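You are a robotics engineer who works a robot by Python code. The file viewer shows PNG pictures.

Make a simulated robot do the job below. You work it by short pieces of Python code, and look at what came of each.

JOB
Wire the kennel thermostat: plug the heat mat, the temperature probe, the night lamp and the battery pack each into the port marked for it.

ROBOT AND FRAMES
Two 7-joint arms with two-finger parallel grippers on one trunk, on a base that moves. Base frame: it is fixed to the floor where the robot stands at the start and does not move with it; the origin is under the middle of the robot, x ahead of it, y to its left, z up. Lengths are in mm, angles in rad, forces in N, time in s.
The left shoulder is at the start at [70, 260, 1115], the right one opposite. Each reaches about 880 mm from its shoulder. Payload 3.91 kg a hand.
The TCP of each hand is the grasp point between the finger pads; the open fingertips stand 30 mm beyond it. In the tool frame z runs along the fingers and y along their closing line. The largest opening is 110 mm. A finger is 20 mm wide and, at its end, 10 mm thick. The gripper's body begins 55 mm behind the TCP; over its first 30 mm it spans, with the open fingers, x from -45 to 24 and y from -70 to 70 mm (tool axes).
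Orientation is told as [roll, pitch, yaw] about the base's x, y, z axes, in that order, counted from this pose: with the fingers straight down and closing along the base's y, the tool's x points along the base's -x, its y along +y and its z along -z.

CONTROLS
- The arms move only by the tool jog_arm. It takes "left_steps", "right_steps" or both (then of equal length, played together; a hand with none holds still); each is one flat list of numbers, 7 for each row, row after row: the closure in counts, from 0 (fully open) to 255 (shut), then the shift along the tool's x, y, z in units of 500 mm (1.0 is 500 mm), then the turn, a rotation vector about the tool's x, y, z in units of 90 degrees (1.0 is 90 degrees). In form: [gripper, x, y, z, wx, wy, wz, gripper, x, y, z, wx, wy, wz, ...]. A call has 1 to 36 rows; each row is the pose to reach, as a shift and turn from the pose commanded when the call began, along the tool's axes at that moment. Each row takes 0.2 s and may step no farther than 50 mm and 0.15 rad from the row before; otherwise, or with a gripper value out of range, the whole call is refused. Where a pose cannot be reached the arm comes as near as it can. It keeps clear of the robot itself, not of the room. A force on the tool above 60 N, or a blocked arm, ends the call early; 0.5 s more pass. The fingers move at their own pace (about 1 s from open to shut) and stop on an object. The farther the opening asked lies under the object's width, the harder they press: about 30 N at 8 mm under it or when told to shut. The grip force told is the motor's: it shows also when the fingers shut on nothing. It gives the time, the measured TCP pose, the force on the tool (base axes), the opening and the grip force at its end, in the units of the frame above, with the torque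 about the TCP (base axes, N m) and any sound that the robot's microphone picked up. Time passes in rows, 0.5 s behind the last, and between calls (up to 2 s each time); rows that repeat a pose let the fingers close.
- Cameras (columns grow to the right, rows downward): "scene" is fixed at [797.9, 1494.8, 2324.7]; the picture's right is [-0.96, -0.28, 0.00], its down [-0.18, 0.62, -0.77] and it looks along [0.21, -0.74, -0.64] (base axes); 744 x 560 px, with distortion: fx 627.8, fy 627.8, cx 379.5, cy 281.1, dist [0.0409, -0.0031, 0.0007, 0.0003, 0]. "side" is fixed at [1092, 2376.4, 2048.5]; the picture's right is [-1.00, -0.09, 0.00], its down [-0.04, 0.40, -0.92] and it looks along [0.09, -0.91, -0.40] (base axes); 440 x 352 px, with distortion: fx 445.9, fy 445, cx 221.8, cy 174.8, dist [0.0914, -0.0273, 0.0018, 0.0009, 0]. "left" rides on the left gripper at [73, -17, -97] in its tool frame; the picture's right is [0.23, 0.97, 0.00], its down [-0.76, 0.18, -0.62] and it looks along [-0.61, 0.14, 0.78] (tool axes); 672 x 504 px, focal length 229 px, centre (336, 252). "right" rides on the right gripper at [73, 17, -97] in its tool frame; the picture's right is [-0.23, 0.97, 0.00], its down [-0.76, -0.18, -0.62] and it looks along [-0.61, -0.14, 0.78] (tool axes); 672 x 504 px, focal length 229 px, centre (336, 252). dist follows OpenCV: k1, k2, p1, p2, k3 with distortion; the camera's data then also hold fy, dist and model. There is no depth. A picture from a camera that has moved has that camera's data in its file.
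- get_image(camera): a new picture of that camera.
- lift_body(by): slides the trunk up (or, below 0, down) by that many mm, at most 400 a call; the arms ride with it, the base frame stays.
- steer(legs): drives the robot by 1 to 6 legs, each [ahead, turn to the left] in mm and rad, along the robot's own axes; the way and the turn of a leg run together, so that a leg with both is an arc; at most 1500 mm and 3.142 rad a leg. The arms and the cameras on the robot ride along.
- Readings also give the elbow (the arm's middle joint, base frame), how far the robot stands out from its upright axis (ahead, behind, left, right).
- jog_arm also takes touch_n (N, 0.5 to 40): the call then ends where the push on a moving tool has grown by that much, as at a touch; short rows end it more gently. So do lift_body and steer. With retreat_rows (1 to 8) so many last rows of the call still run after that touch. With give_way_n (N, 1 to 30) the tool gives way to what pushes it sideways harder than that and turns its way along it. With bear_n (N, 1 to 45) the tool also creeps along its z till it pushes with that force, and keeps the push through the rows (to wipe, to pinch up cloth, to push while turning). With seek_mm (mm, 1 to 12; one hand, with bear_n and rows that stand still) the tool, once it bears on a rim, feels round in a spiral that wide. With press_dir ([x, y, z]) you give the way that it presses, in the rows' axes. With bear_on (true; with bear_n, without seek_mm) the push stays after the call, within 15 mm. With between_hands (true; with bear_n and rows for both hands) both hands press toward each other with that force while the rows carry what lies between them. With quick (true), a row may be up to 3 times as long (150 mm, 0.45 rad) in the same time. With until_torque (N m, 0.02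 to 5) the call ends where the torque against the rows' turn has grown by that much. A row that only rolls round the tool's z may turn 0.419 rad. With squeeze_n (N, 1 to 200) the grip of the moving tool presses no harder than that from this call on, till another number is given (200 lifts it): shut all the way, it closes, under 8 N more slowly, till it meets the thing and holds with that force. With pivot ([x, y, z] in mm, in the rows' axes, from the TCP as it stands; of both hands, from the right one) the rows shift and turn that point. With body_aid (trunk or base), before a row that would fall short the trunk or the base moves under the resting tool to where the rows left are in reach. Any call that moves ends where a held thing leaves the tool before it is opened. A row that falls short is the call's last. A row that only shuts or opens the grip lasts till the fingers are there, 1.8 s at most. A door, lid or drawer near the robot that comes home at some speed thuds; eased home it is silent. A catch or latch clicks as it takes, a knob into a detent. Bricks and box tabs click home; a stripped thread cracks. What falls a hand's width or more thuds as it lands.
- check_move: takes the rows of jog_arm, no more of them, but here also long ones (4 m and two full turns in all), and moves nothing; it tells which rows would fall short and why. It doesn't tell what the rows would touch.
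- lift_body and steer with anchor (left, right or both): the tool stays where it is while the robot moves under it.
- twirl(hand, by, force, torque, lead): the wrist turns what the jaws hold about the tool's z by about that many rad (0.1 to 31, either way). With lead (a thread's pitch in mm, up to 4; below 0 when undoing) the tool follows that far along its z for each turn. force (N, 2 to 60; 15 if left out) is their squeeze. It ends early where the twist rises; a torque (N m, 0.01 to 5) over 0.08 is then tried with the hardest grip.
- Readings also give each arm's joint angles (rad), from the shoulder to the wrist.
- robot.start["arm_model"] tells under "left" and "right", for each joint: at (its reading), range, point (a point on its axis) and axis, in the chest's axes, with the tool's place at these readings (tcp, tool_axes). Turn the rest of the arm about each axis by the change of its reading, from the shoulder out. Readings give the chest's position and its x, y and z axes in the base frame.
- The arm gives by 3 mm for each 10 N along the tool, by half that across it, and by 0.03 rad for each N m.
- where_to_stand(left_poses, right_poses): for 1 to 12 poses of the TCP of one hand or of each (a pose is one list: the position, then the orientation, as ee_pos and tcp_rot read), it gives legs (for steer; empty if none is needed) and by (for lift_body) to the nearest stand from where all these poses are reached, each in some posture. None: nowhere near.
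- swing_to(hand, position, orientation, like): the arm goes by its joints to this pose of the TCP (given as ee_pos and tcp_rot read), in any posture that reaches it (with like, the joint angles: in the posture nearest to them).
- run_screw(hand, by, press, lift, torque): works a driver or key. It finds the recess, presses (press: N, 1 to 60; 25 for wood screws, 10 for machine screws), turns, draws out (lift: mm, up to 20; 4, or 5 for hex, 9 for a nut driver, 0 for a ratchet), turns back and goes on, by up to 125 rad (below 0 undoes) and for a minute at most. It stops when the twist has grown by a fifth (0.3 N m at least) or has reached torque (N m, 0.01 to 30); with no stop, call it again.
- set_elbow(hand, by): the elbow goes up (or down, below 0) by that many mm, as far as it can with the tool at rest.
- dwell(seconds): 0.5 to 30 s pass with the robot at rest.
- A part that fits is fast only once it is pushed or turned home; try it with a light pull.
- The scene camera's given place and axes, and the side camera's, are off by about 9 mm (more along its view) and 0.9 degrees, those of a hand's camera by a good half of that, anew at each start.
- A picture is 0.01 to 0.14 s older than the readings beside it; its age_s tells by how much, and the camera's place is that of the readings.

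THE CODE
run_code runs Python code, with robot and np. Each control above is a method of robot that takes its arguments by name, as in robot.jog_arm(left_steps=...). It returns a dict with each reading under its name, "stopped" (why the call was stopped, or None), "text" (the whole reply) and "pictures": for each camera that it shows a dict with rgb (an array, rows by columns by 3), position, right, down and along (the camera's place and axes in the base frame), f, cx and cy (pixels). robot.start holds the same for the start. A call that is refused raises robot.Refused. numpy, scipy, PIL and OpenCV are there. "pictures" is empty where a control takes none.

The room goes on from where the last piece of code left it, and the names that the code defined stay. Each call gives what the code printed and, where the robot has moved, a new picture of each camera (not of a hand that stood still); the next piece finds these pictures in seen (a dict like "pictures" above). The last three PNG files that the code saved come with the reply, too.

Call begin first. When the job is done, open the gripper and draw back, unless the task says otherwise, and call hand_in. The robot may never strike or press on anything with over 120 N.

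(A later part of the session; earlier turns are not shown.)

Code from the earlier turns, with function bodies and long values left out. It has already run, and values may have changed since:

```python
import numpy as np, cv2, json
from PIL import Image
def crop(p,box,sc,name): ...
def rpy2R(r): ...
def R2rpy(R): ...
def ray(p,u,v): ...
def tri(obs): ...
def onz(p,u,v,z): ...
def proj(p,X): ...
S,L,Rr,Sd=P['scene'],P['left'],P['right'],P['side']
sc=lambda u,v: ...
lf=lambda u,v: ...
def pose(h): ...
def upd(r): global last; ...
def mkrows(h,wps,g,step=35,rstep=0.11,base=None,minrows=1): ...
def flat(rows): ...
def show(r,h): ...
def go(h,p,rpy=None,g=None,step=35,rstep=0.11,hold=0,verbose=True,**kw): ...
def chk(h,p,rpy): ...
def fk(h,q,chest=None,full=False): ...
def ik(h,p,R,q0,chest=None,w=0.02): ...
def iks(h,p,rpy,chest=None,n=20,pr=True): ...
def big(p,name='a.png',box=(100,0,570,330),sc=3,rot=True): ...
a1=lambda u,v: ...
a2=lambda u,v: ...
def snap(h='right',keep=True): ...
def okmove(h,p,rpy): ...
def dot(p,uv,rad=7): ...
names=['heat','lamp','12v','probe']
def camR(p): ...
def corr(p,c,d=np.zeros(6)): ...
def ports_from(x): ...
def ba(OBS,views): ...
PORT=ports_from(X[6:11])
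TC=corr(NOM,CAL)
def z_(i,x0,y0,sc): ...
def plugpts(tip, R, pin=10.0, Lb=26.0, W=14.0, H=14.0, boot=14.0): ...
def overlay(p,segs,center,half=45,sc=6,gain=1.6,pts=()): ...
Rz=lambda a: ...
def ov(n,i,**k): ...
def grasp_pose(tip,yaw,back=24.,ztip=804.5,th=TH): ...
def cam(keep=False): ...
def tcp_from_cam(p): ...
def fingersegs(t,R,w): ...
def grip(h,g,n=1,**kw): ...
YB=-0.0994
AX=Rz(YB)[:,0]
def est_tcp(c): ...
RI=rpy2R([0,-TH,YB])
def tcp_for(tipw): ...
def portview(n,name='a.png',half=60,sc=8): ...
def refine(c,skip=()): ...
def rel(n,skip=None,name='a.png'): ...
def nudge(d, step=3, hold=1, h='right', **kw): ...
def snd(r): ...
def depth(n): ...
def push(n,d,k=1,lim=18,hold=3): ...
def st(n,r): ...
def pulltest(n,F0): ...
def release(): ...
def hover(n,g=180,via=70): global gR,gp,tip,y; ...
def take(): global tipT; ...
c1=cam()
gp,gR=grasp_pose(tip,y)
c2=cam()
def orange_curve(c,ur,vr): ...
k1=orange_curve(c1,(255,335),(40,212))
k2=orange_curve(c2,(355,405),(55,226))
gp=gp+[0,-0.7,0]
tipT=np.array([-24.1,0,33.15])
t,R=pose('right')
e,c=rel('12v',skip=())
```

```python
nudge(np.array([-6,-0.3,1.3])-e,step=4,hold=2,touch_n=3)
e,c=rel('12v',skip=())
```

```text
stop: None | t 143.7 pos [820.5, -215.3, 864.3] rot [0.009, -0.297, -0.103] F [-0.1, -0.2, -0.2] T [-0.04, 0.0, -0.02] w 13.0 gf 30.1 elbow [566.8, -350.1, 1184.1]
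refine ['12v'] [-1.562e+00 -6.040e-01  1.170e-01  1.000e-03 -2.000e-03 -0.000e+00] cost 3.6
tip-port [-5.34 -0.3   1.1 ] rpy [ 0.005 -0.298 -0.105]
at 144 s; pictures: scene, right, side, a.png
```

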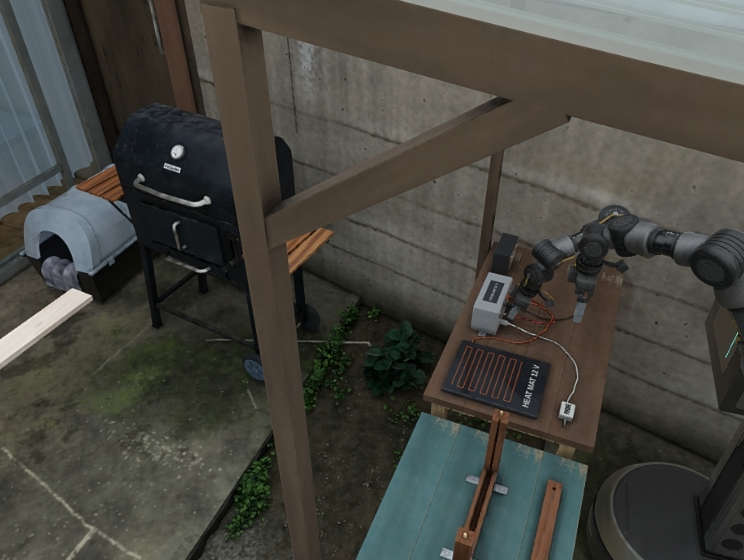

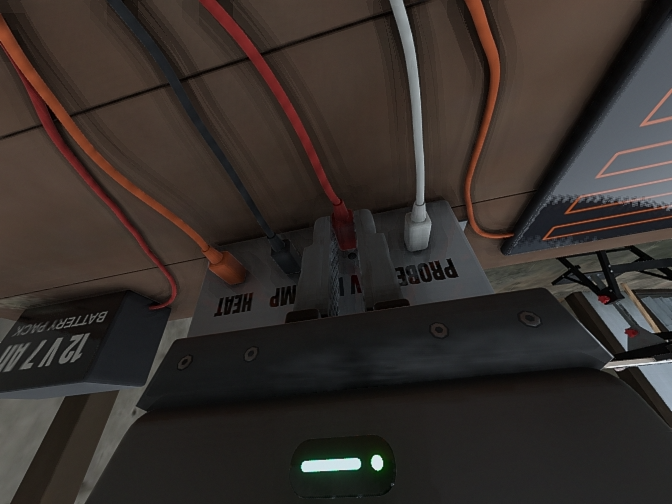

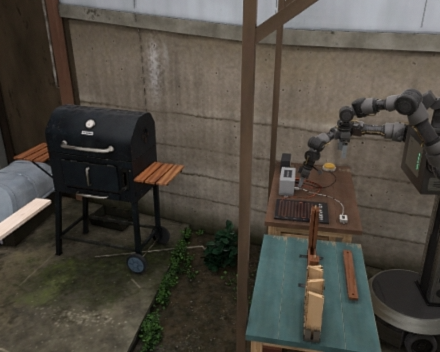

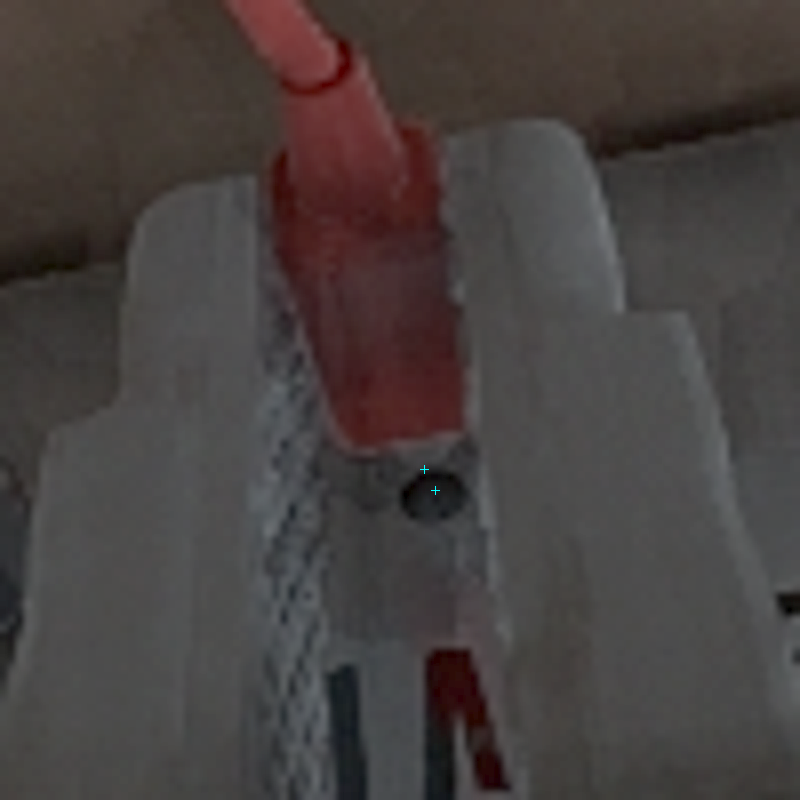

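```python
r=nudge([9,-0.2,0.5],step=1,hold=3,touch_n=4);F=st('12v',r)
c=cam();Image.fromarray(overlay(c,[],proj(TC,tipT),half=40,sc=8)).save('b.png')
r=push('12v',2,k=11,lim=15)
c=cam();Image.fromarray(overlay(c,[],proj(TC,tipT),half=40,sc=8)).save('a.png')
```

```text
stop: stopped in row 9 (right hand): the force on the tool changed by as much as was asked; the commanded pose now lies on the row's line, as far along as the tool got | t 146.0 pos [825.5, -216.8, 865.5] rot [0.006, -0.298, -0.103] F [-2.1, 1.1, 0.3] T [-0.01, 0.0, 0.01] w 13.0 gf 29.7 elbow [567.2, -343.0, 1185.8]
[-0.7 -0.3  1.4] F [-2.2  0.9  0.3] stopped in row 9 (right hand): the force on the tool changed by as much as was asked; the commanded pose now lies on the row's line, as far along as the tool got []
[1.2 0.2 2.9] F [-3.3  1.5  2.5] T [0.05, 0.0, 0.1] None []
[1.3 1.1 2.2] F [-4.9  2.2  2. ] T [0.04, 0.03, 0.11] None []
[2.4 2.4 2.5] F [-8.1  1.2  4. ] T [0.04, 0.09, 0.04] None []
[3.6 1.6 2.5] F [-10.2   0.5   3.9] T [0.02, 0.14, 0.03] None []
[6.8 1.4 1.7] F [-8.   0.8  3.6] T [0.0, 0.09, 0.04] None ['heard: snap']
[8.6 1.  2. ] F [-9.8  1.7  3.4] T [0.05, 0.21, 0.03] None []
[8.6 0.9 2. ] F [-13.6   1.5   3.4] T [0.05, 0.26, 0.0] None []
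[8.7 1.  2. ] F [-19.    1.5   3. ] T [0.07, 0.31, 0.0] None []
at 155 s; pictures: scene, right, left, side, b.png, a.png
```

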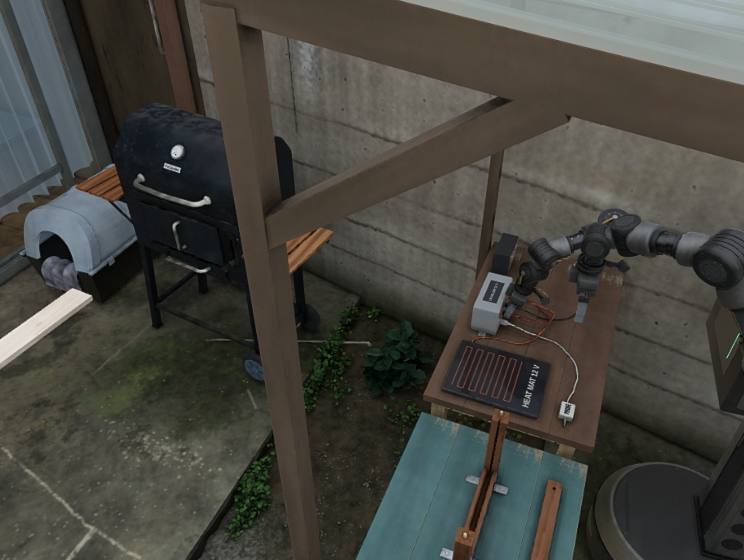

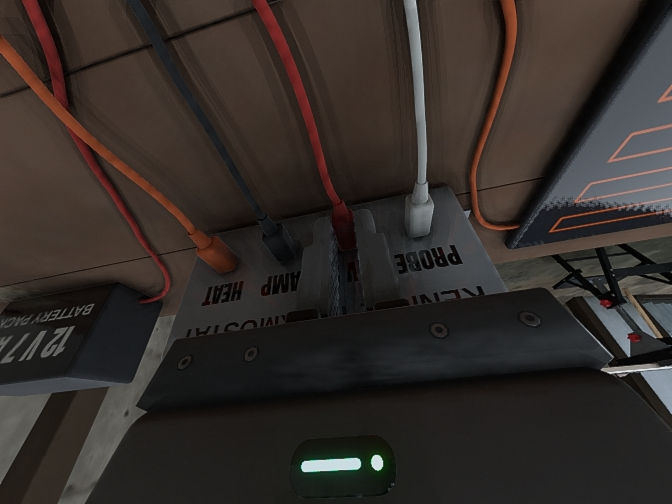

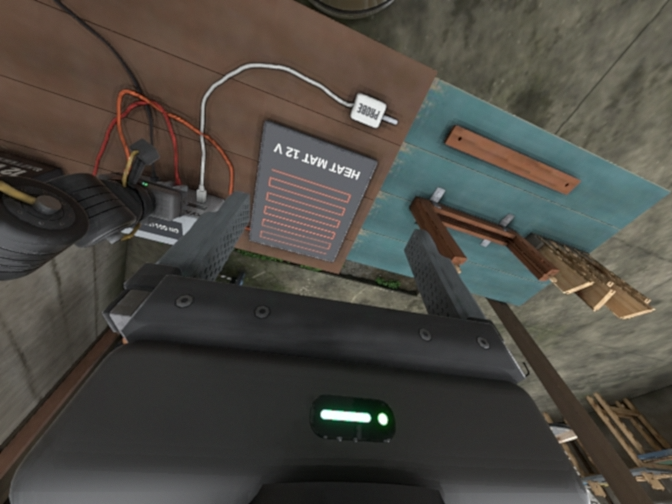

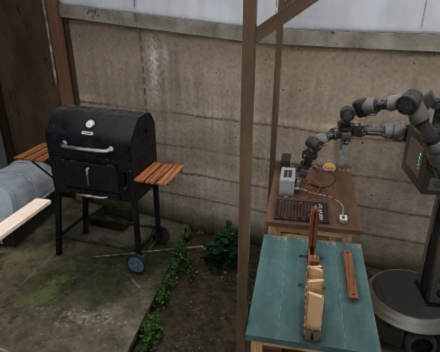

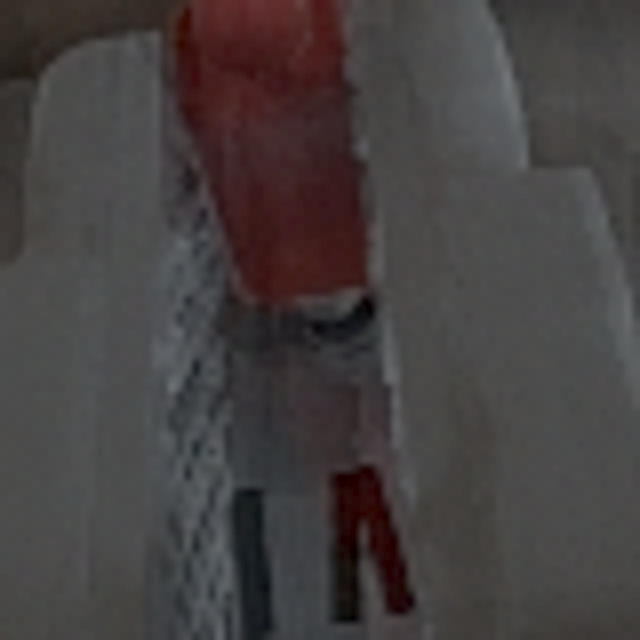

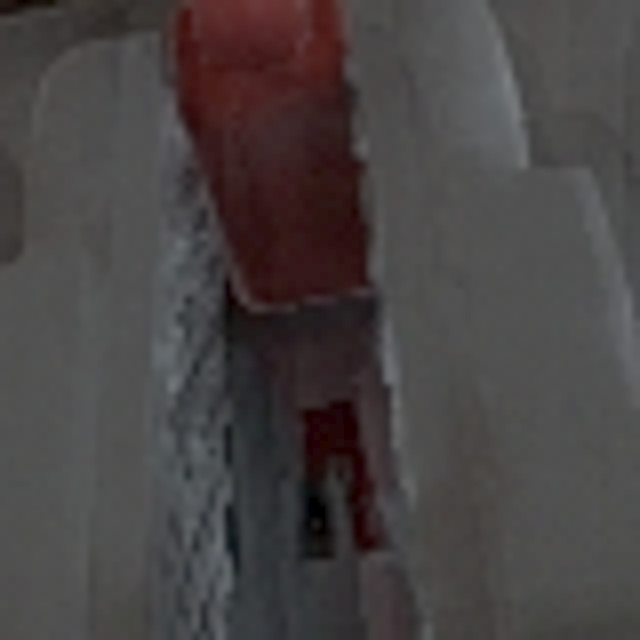

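```python
pulltest('12v',19)
release()
go('right',[800,-240,960],[0,-0.25,-0.1],hold=1)
print(okmove('right',[850,-240,990],[0,0.1,0.1]))
go('right',[850,-240,990],[0,0.1,0.1],g=0,hold=4)
c1=cam()
def chkview(c,name):
    segs=[]
    for k in names: segs+=plugpts(PORT[k]+AX*10,Rz(YB),W=13,H=13)[:4]
    ctr=proj(c,(PORT['lamp']+PORT['12v'])/2-AX*20)
    Image.fromarray(overlay(c,[],ctr,half=110,sc=6,gain=1.4)).save(name)
chkview(c1,'a.png')
```

```text
[8.5 1.1 2.1] F [-2.   1.4  3. ] None []
[8.5 1.  2.1] F [0.5 1.1 3.3] None []
[8.5 1.  2.1] F [0.4 1.3 2.9] None []
[8.5 1.  2.2] F [3.2 0.8 3.3] None []
[8.5 1.  2.1] F [-1.9  1.4  3.2] None []
stop: None | t 161.4 pos [834.2, -216.0, 864.7] rot [0.002, -0.3, -0.097] F [-0.8, 0.4, -0.4] T [-0.02, 0.0, -0.02] w 27.9 gf 0.0 elbow [569.1, -333.9, 1182.5]
stop: None | t 162.9 pos [819.7, -216.0, 903.6] rot [0.002, -0.3, -0.097] F [-0.1, 0.3, -1.1] T [0.0, 0.01, -0.04] w 27.9 gf 0.0 elbow [562.3, -352.5, 1207.4]
stop: None | t 164.0 pos [799.6, -239.6, 960.0] rot [-0.002, -0.247, -0.101] F [0.1, -0.8, 0.4] T [0.02, 0.03, 0.01] w 27.9 gf 0.0 elbow [551.8, -378.5, 1250.0]
right hand would fall short: row 4 (row 4: joint 3 at its end (1 is at the shoulder); short by 16.0 mm and 0.105 rad; another posture of the arm reaches the last pose; with body_aid the robot looks for a place from which the rows are in reach)
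stop: None | t 165.3 pos [836.3, -240.9, 981.5] rot [-0.002, 0.012, 0.044] F [-0.2, -0.8, 0.2] T [-0.01, 0.0, 0.0] w 109.3 gf 0.0 elbow [578.5, -231.1, 1242.9]
at 165 s; pictures: scene, right, left, side, a.png
```

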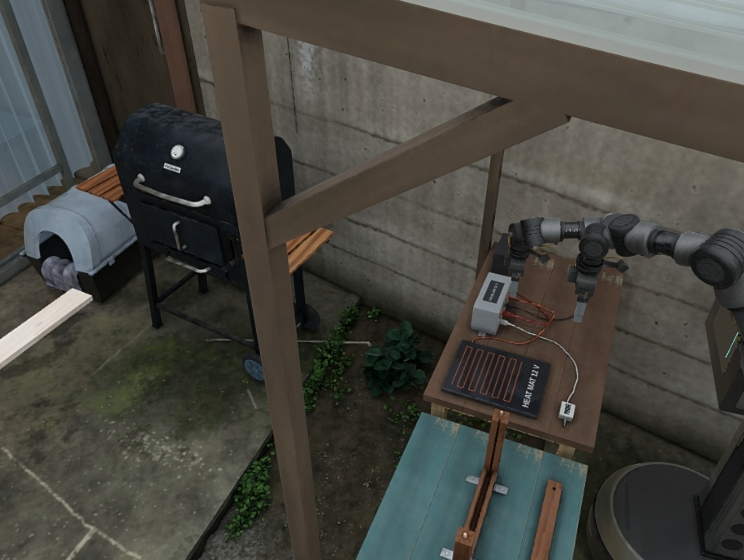

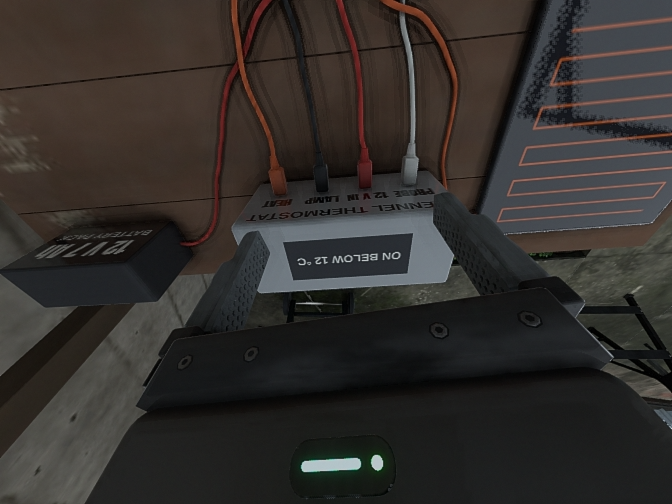

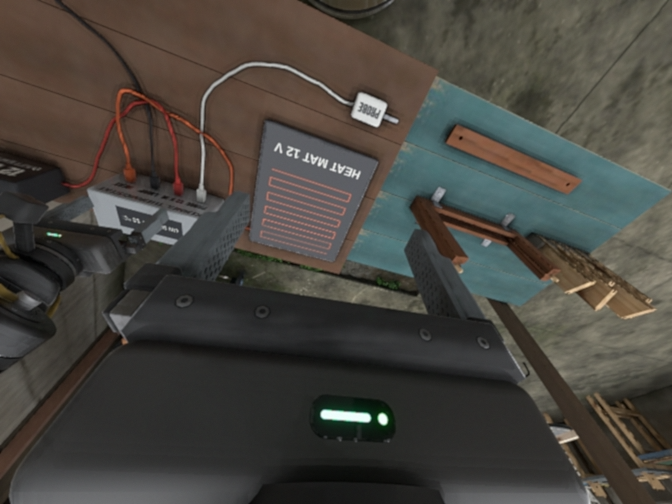

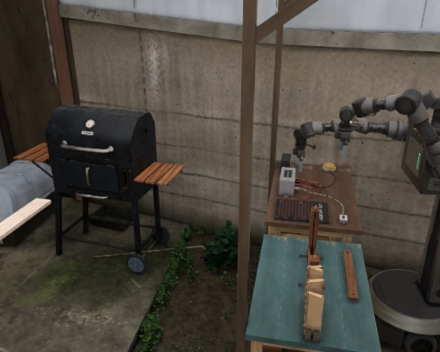

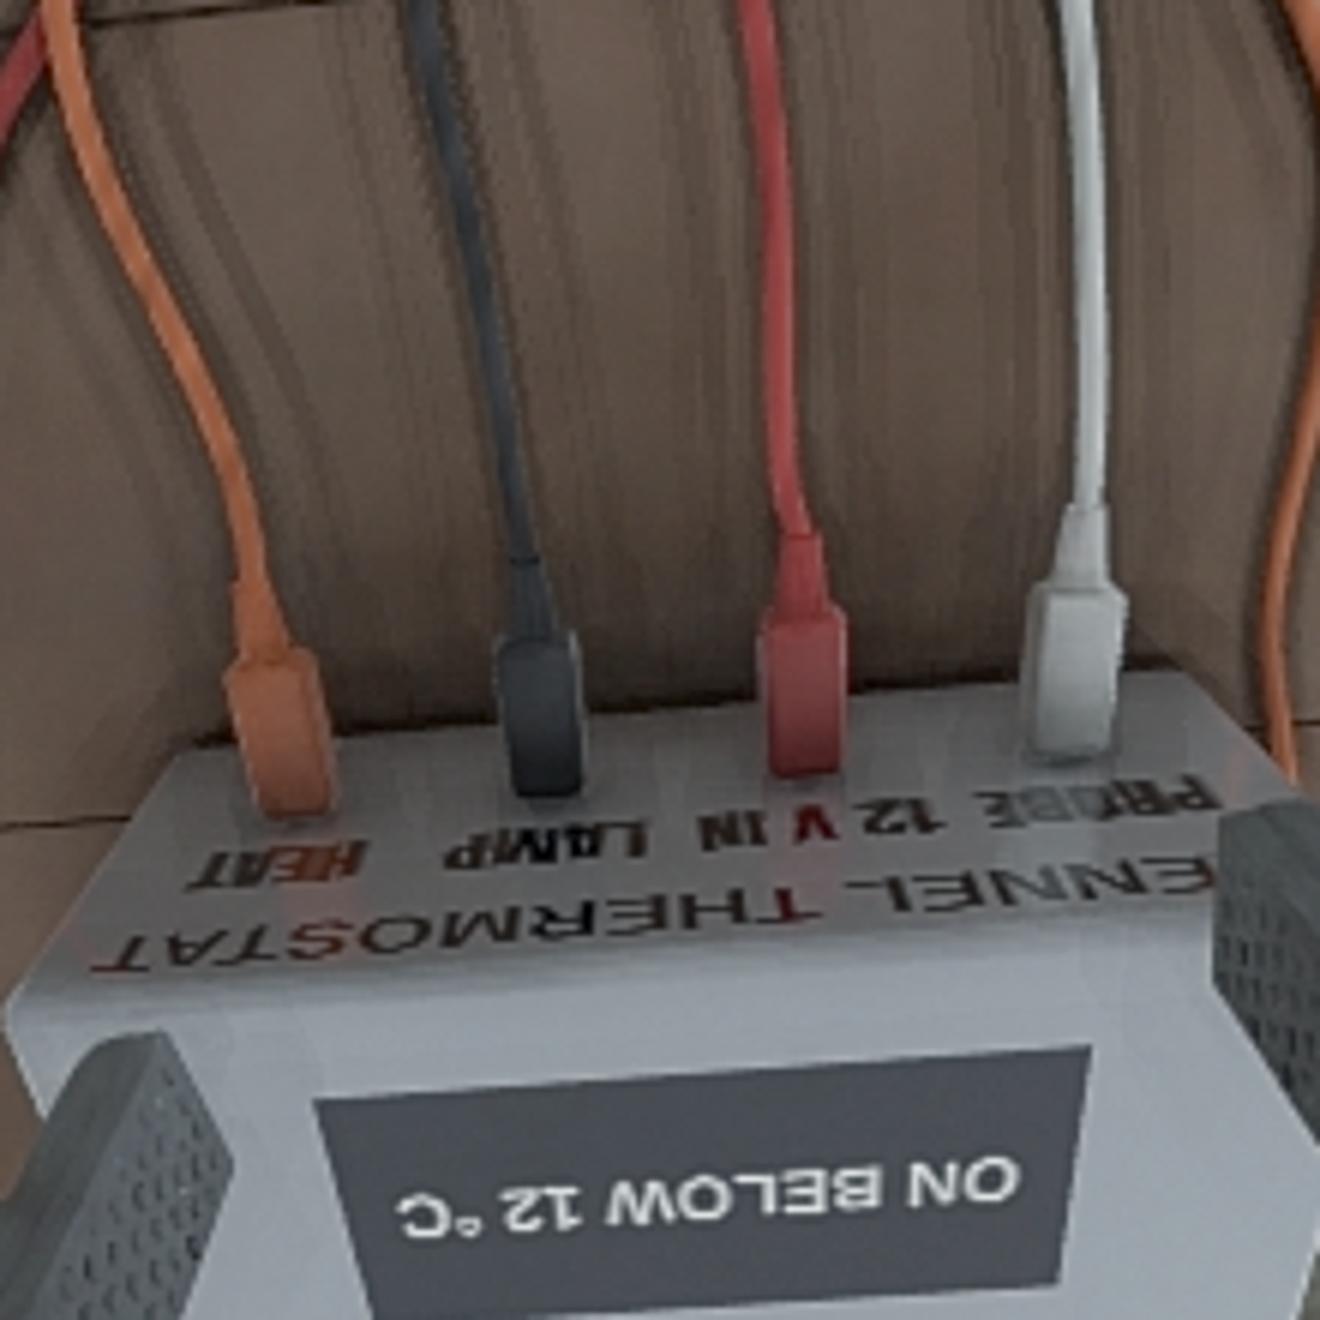

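```python
print(okmove('right',[700,-260,1060],[0,-0.1,0.0]))
go('right',[700,-260,1060],[0,-0.1,0.0],hold=2)
r=upd(robot.lift_body(by=60));show(r,'right')
r=upd(robot.dwell(seconds=3));print(snd(r))
c=cam();big(c,'b.png',box=(130,0,570,330),sc=3)
sc2=robot.get_image(camera='scene')['pictures']['scene'];sd2=robot.get_image(camera='side')['pictures']['side']
Image.fromarray(np.vstack([np.hstack([cv2.resize(k['rgb'][225:440,430:630],None,fx=3.5,fy=3.5,interpolation=cv2.INTER_CUBIC) for k in (S,sc2)]),np.hstack([cv2.resize(k['rgb'][148:235,262:362],None,fx=7,fy=7,interpolation=cv2.INTER_CUBIC) for k in (Sd,sd2)])])).save('a.png')
```

```text
every row is in reach
stop: None | t 167.2 pos [700.1, -261.7, 1060.2] rot [0.001, -0.103, 0.008] F [0.4, 0.6, 0.3] T [-0.04, -0.03, -0.01] w 109.3 gf 0.0 elbow [493.7, -420.3, 1357.9]
stop: None | t 168.6 pos [700.3, -260.6, 1119.1] rot [0.002, -0.099, 0.006] F [0.0, -0.3, 0.2] T [-0.02, 0.03, 0.01] w 109.3 gf 0.0 elbow [491.2, -418.2, 1418.0]
[]
at 172 s; pictures: scene, right, left, side, b.png, a.png
```

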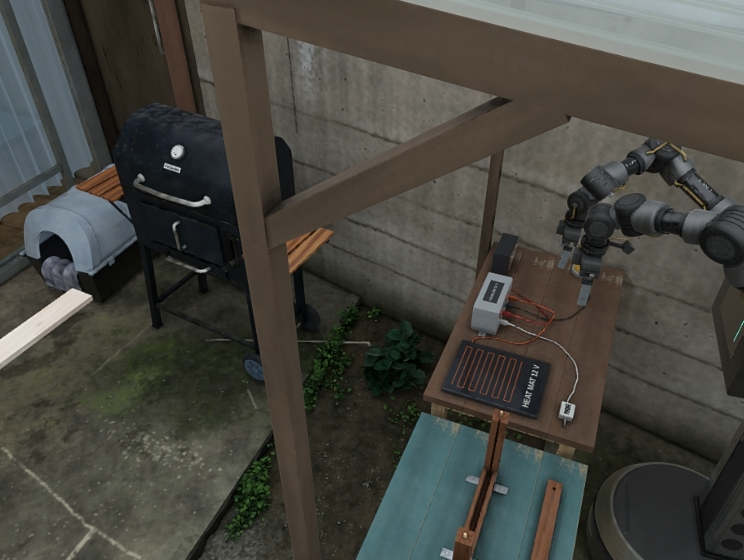

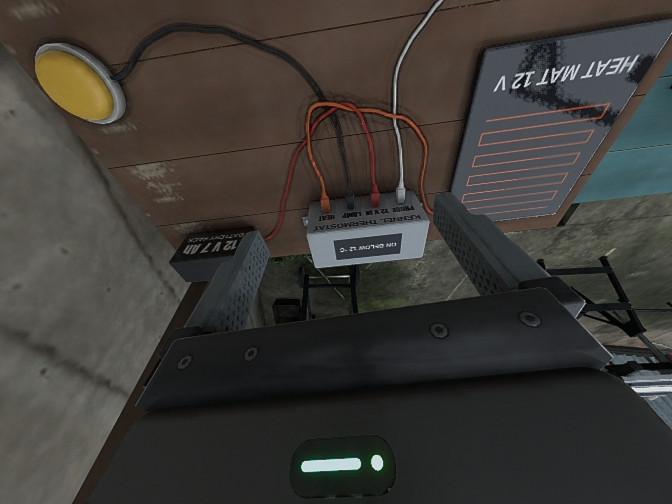

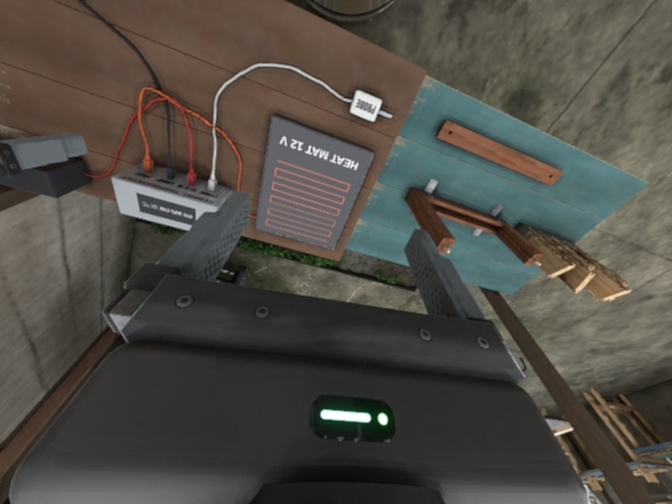

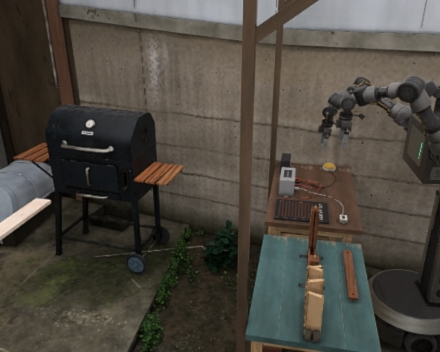

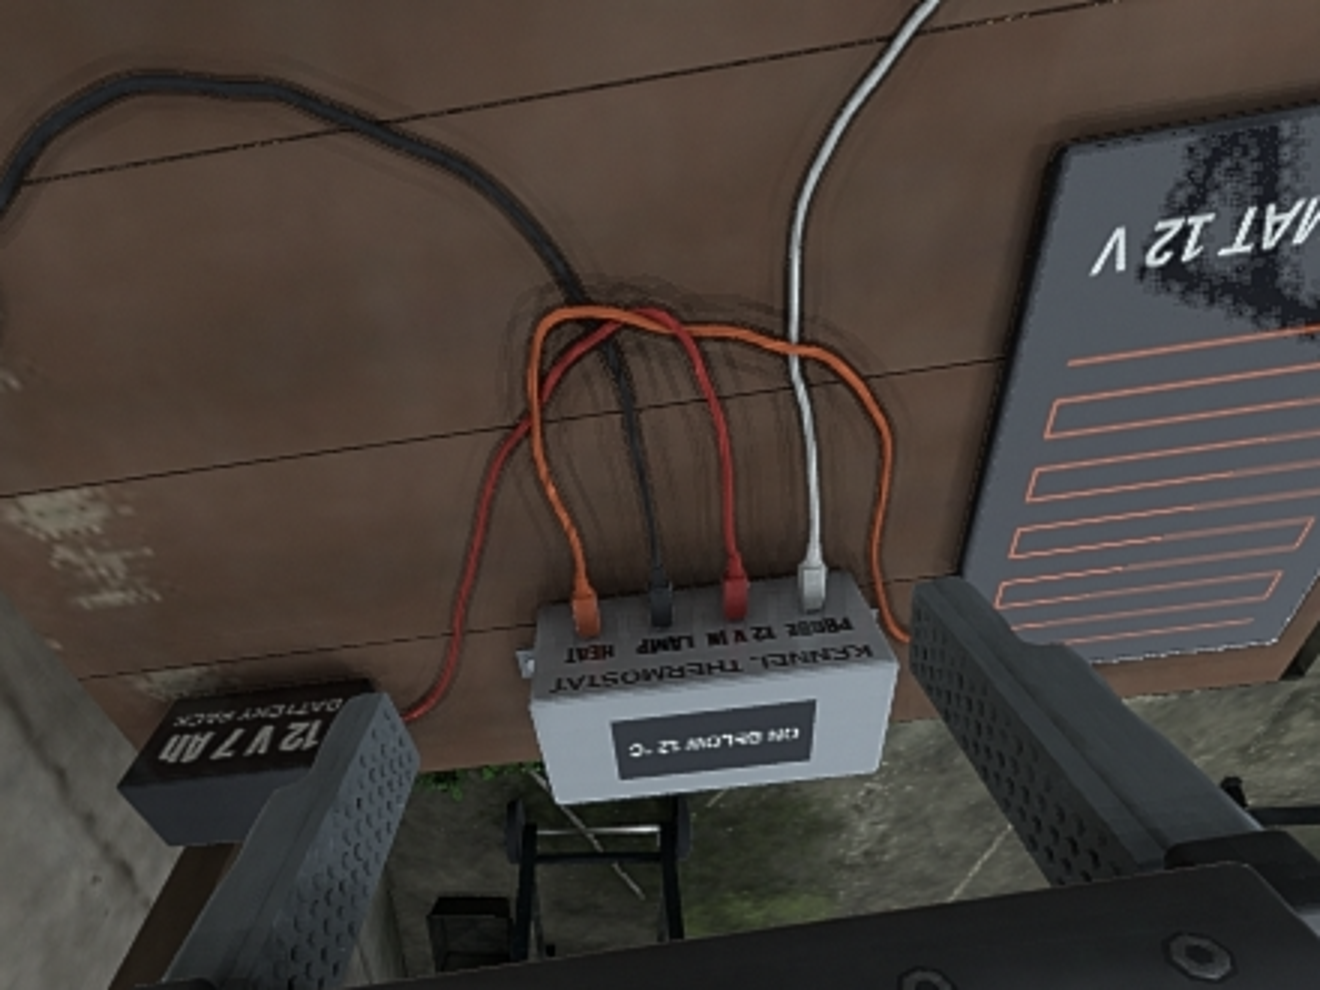

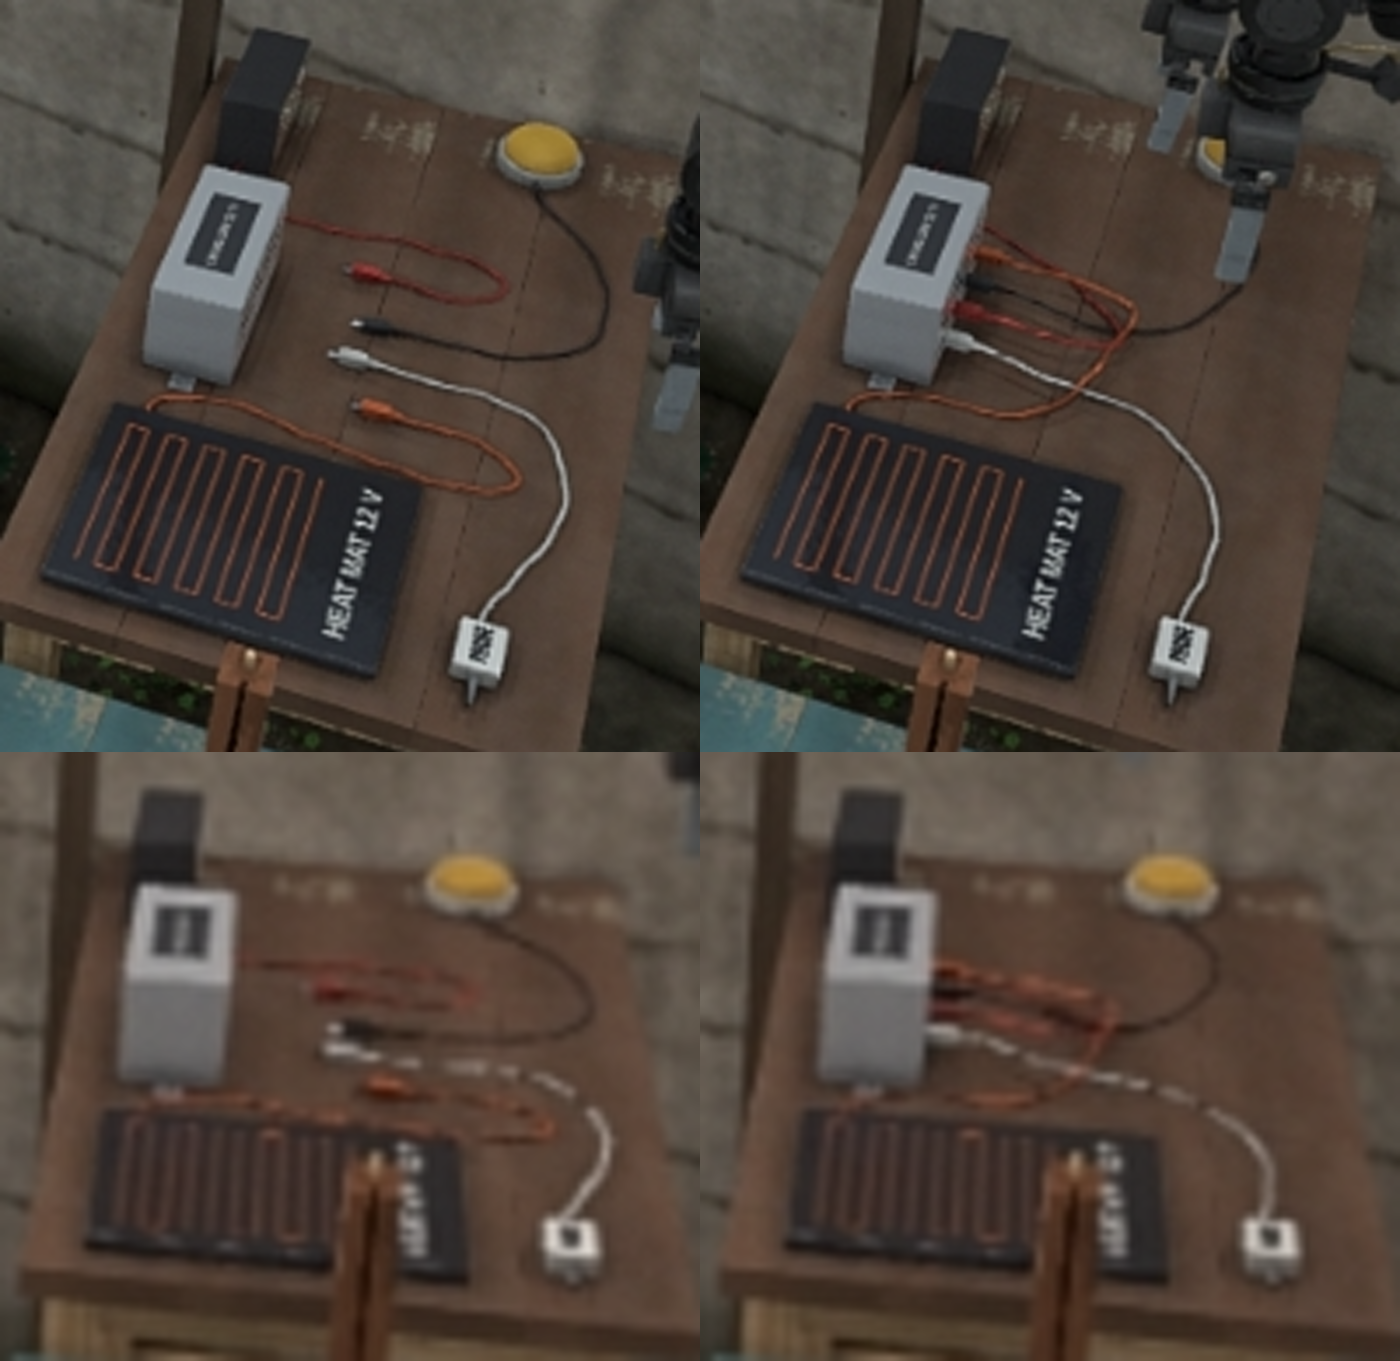

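Request:
hand_in()

```text
Handed in.
```

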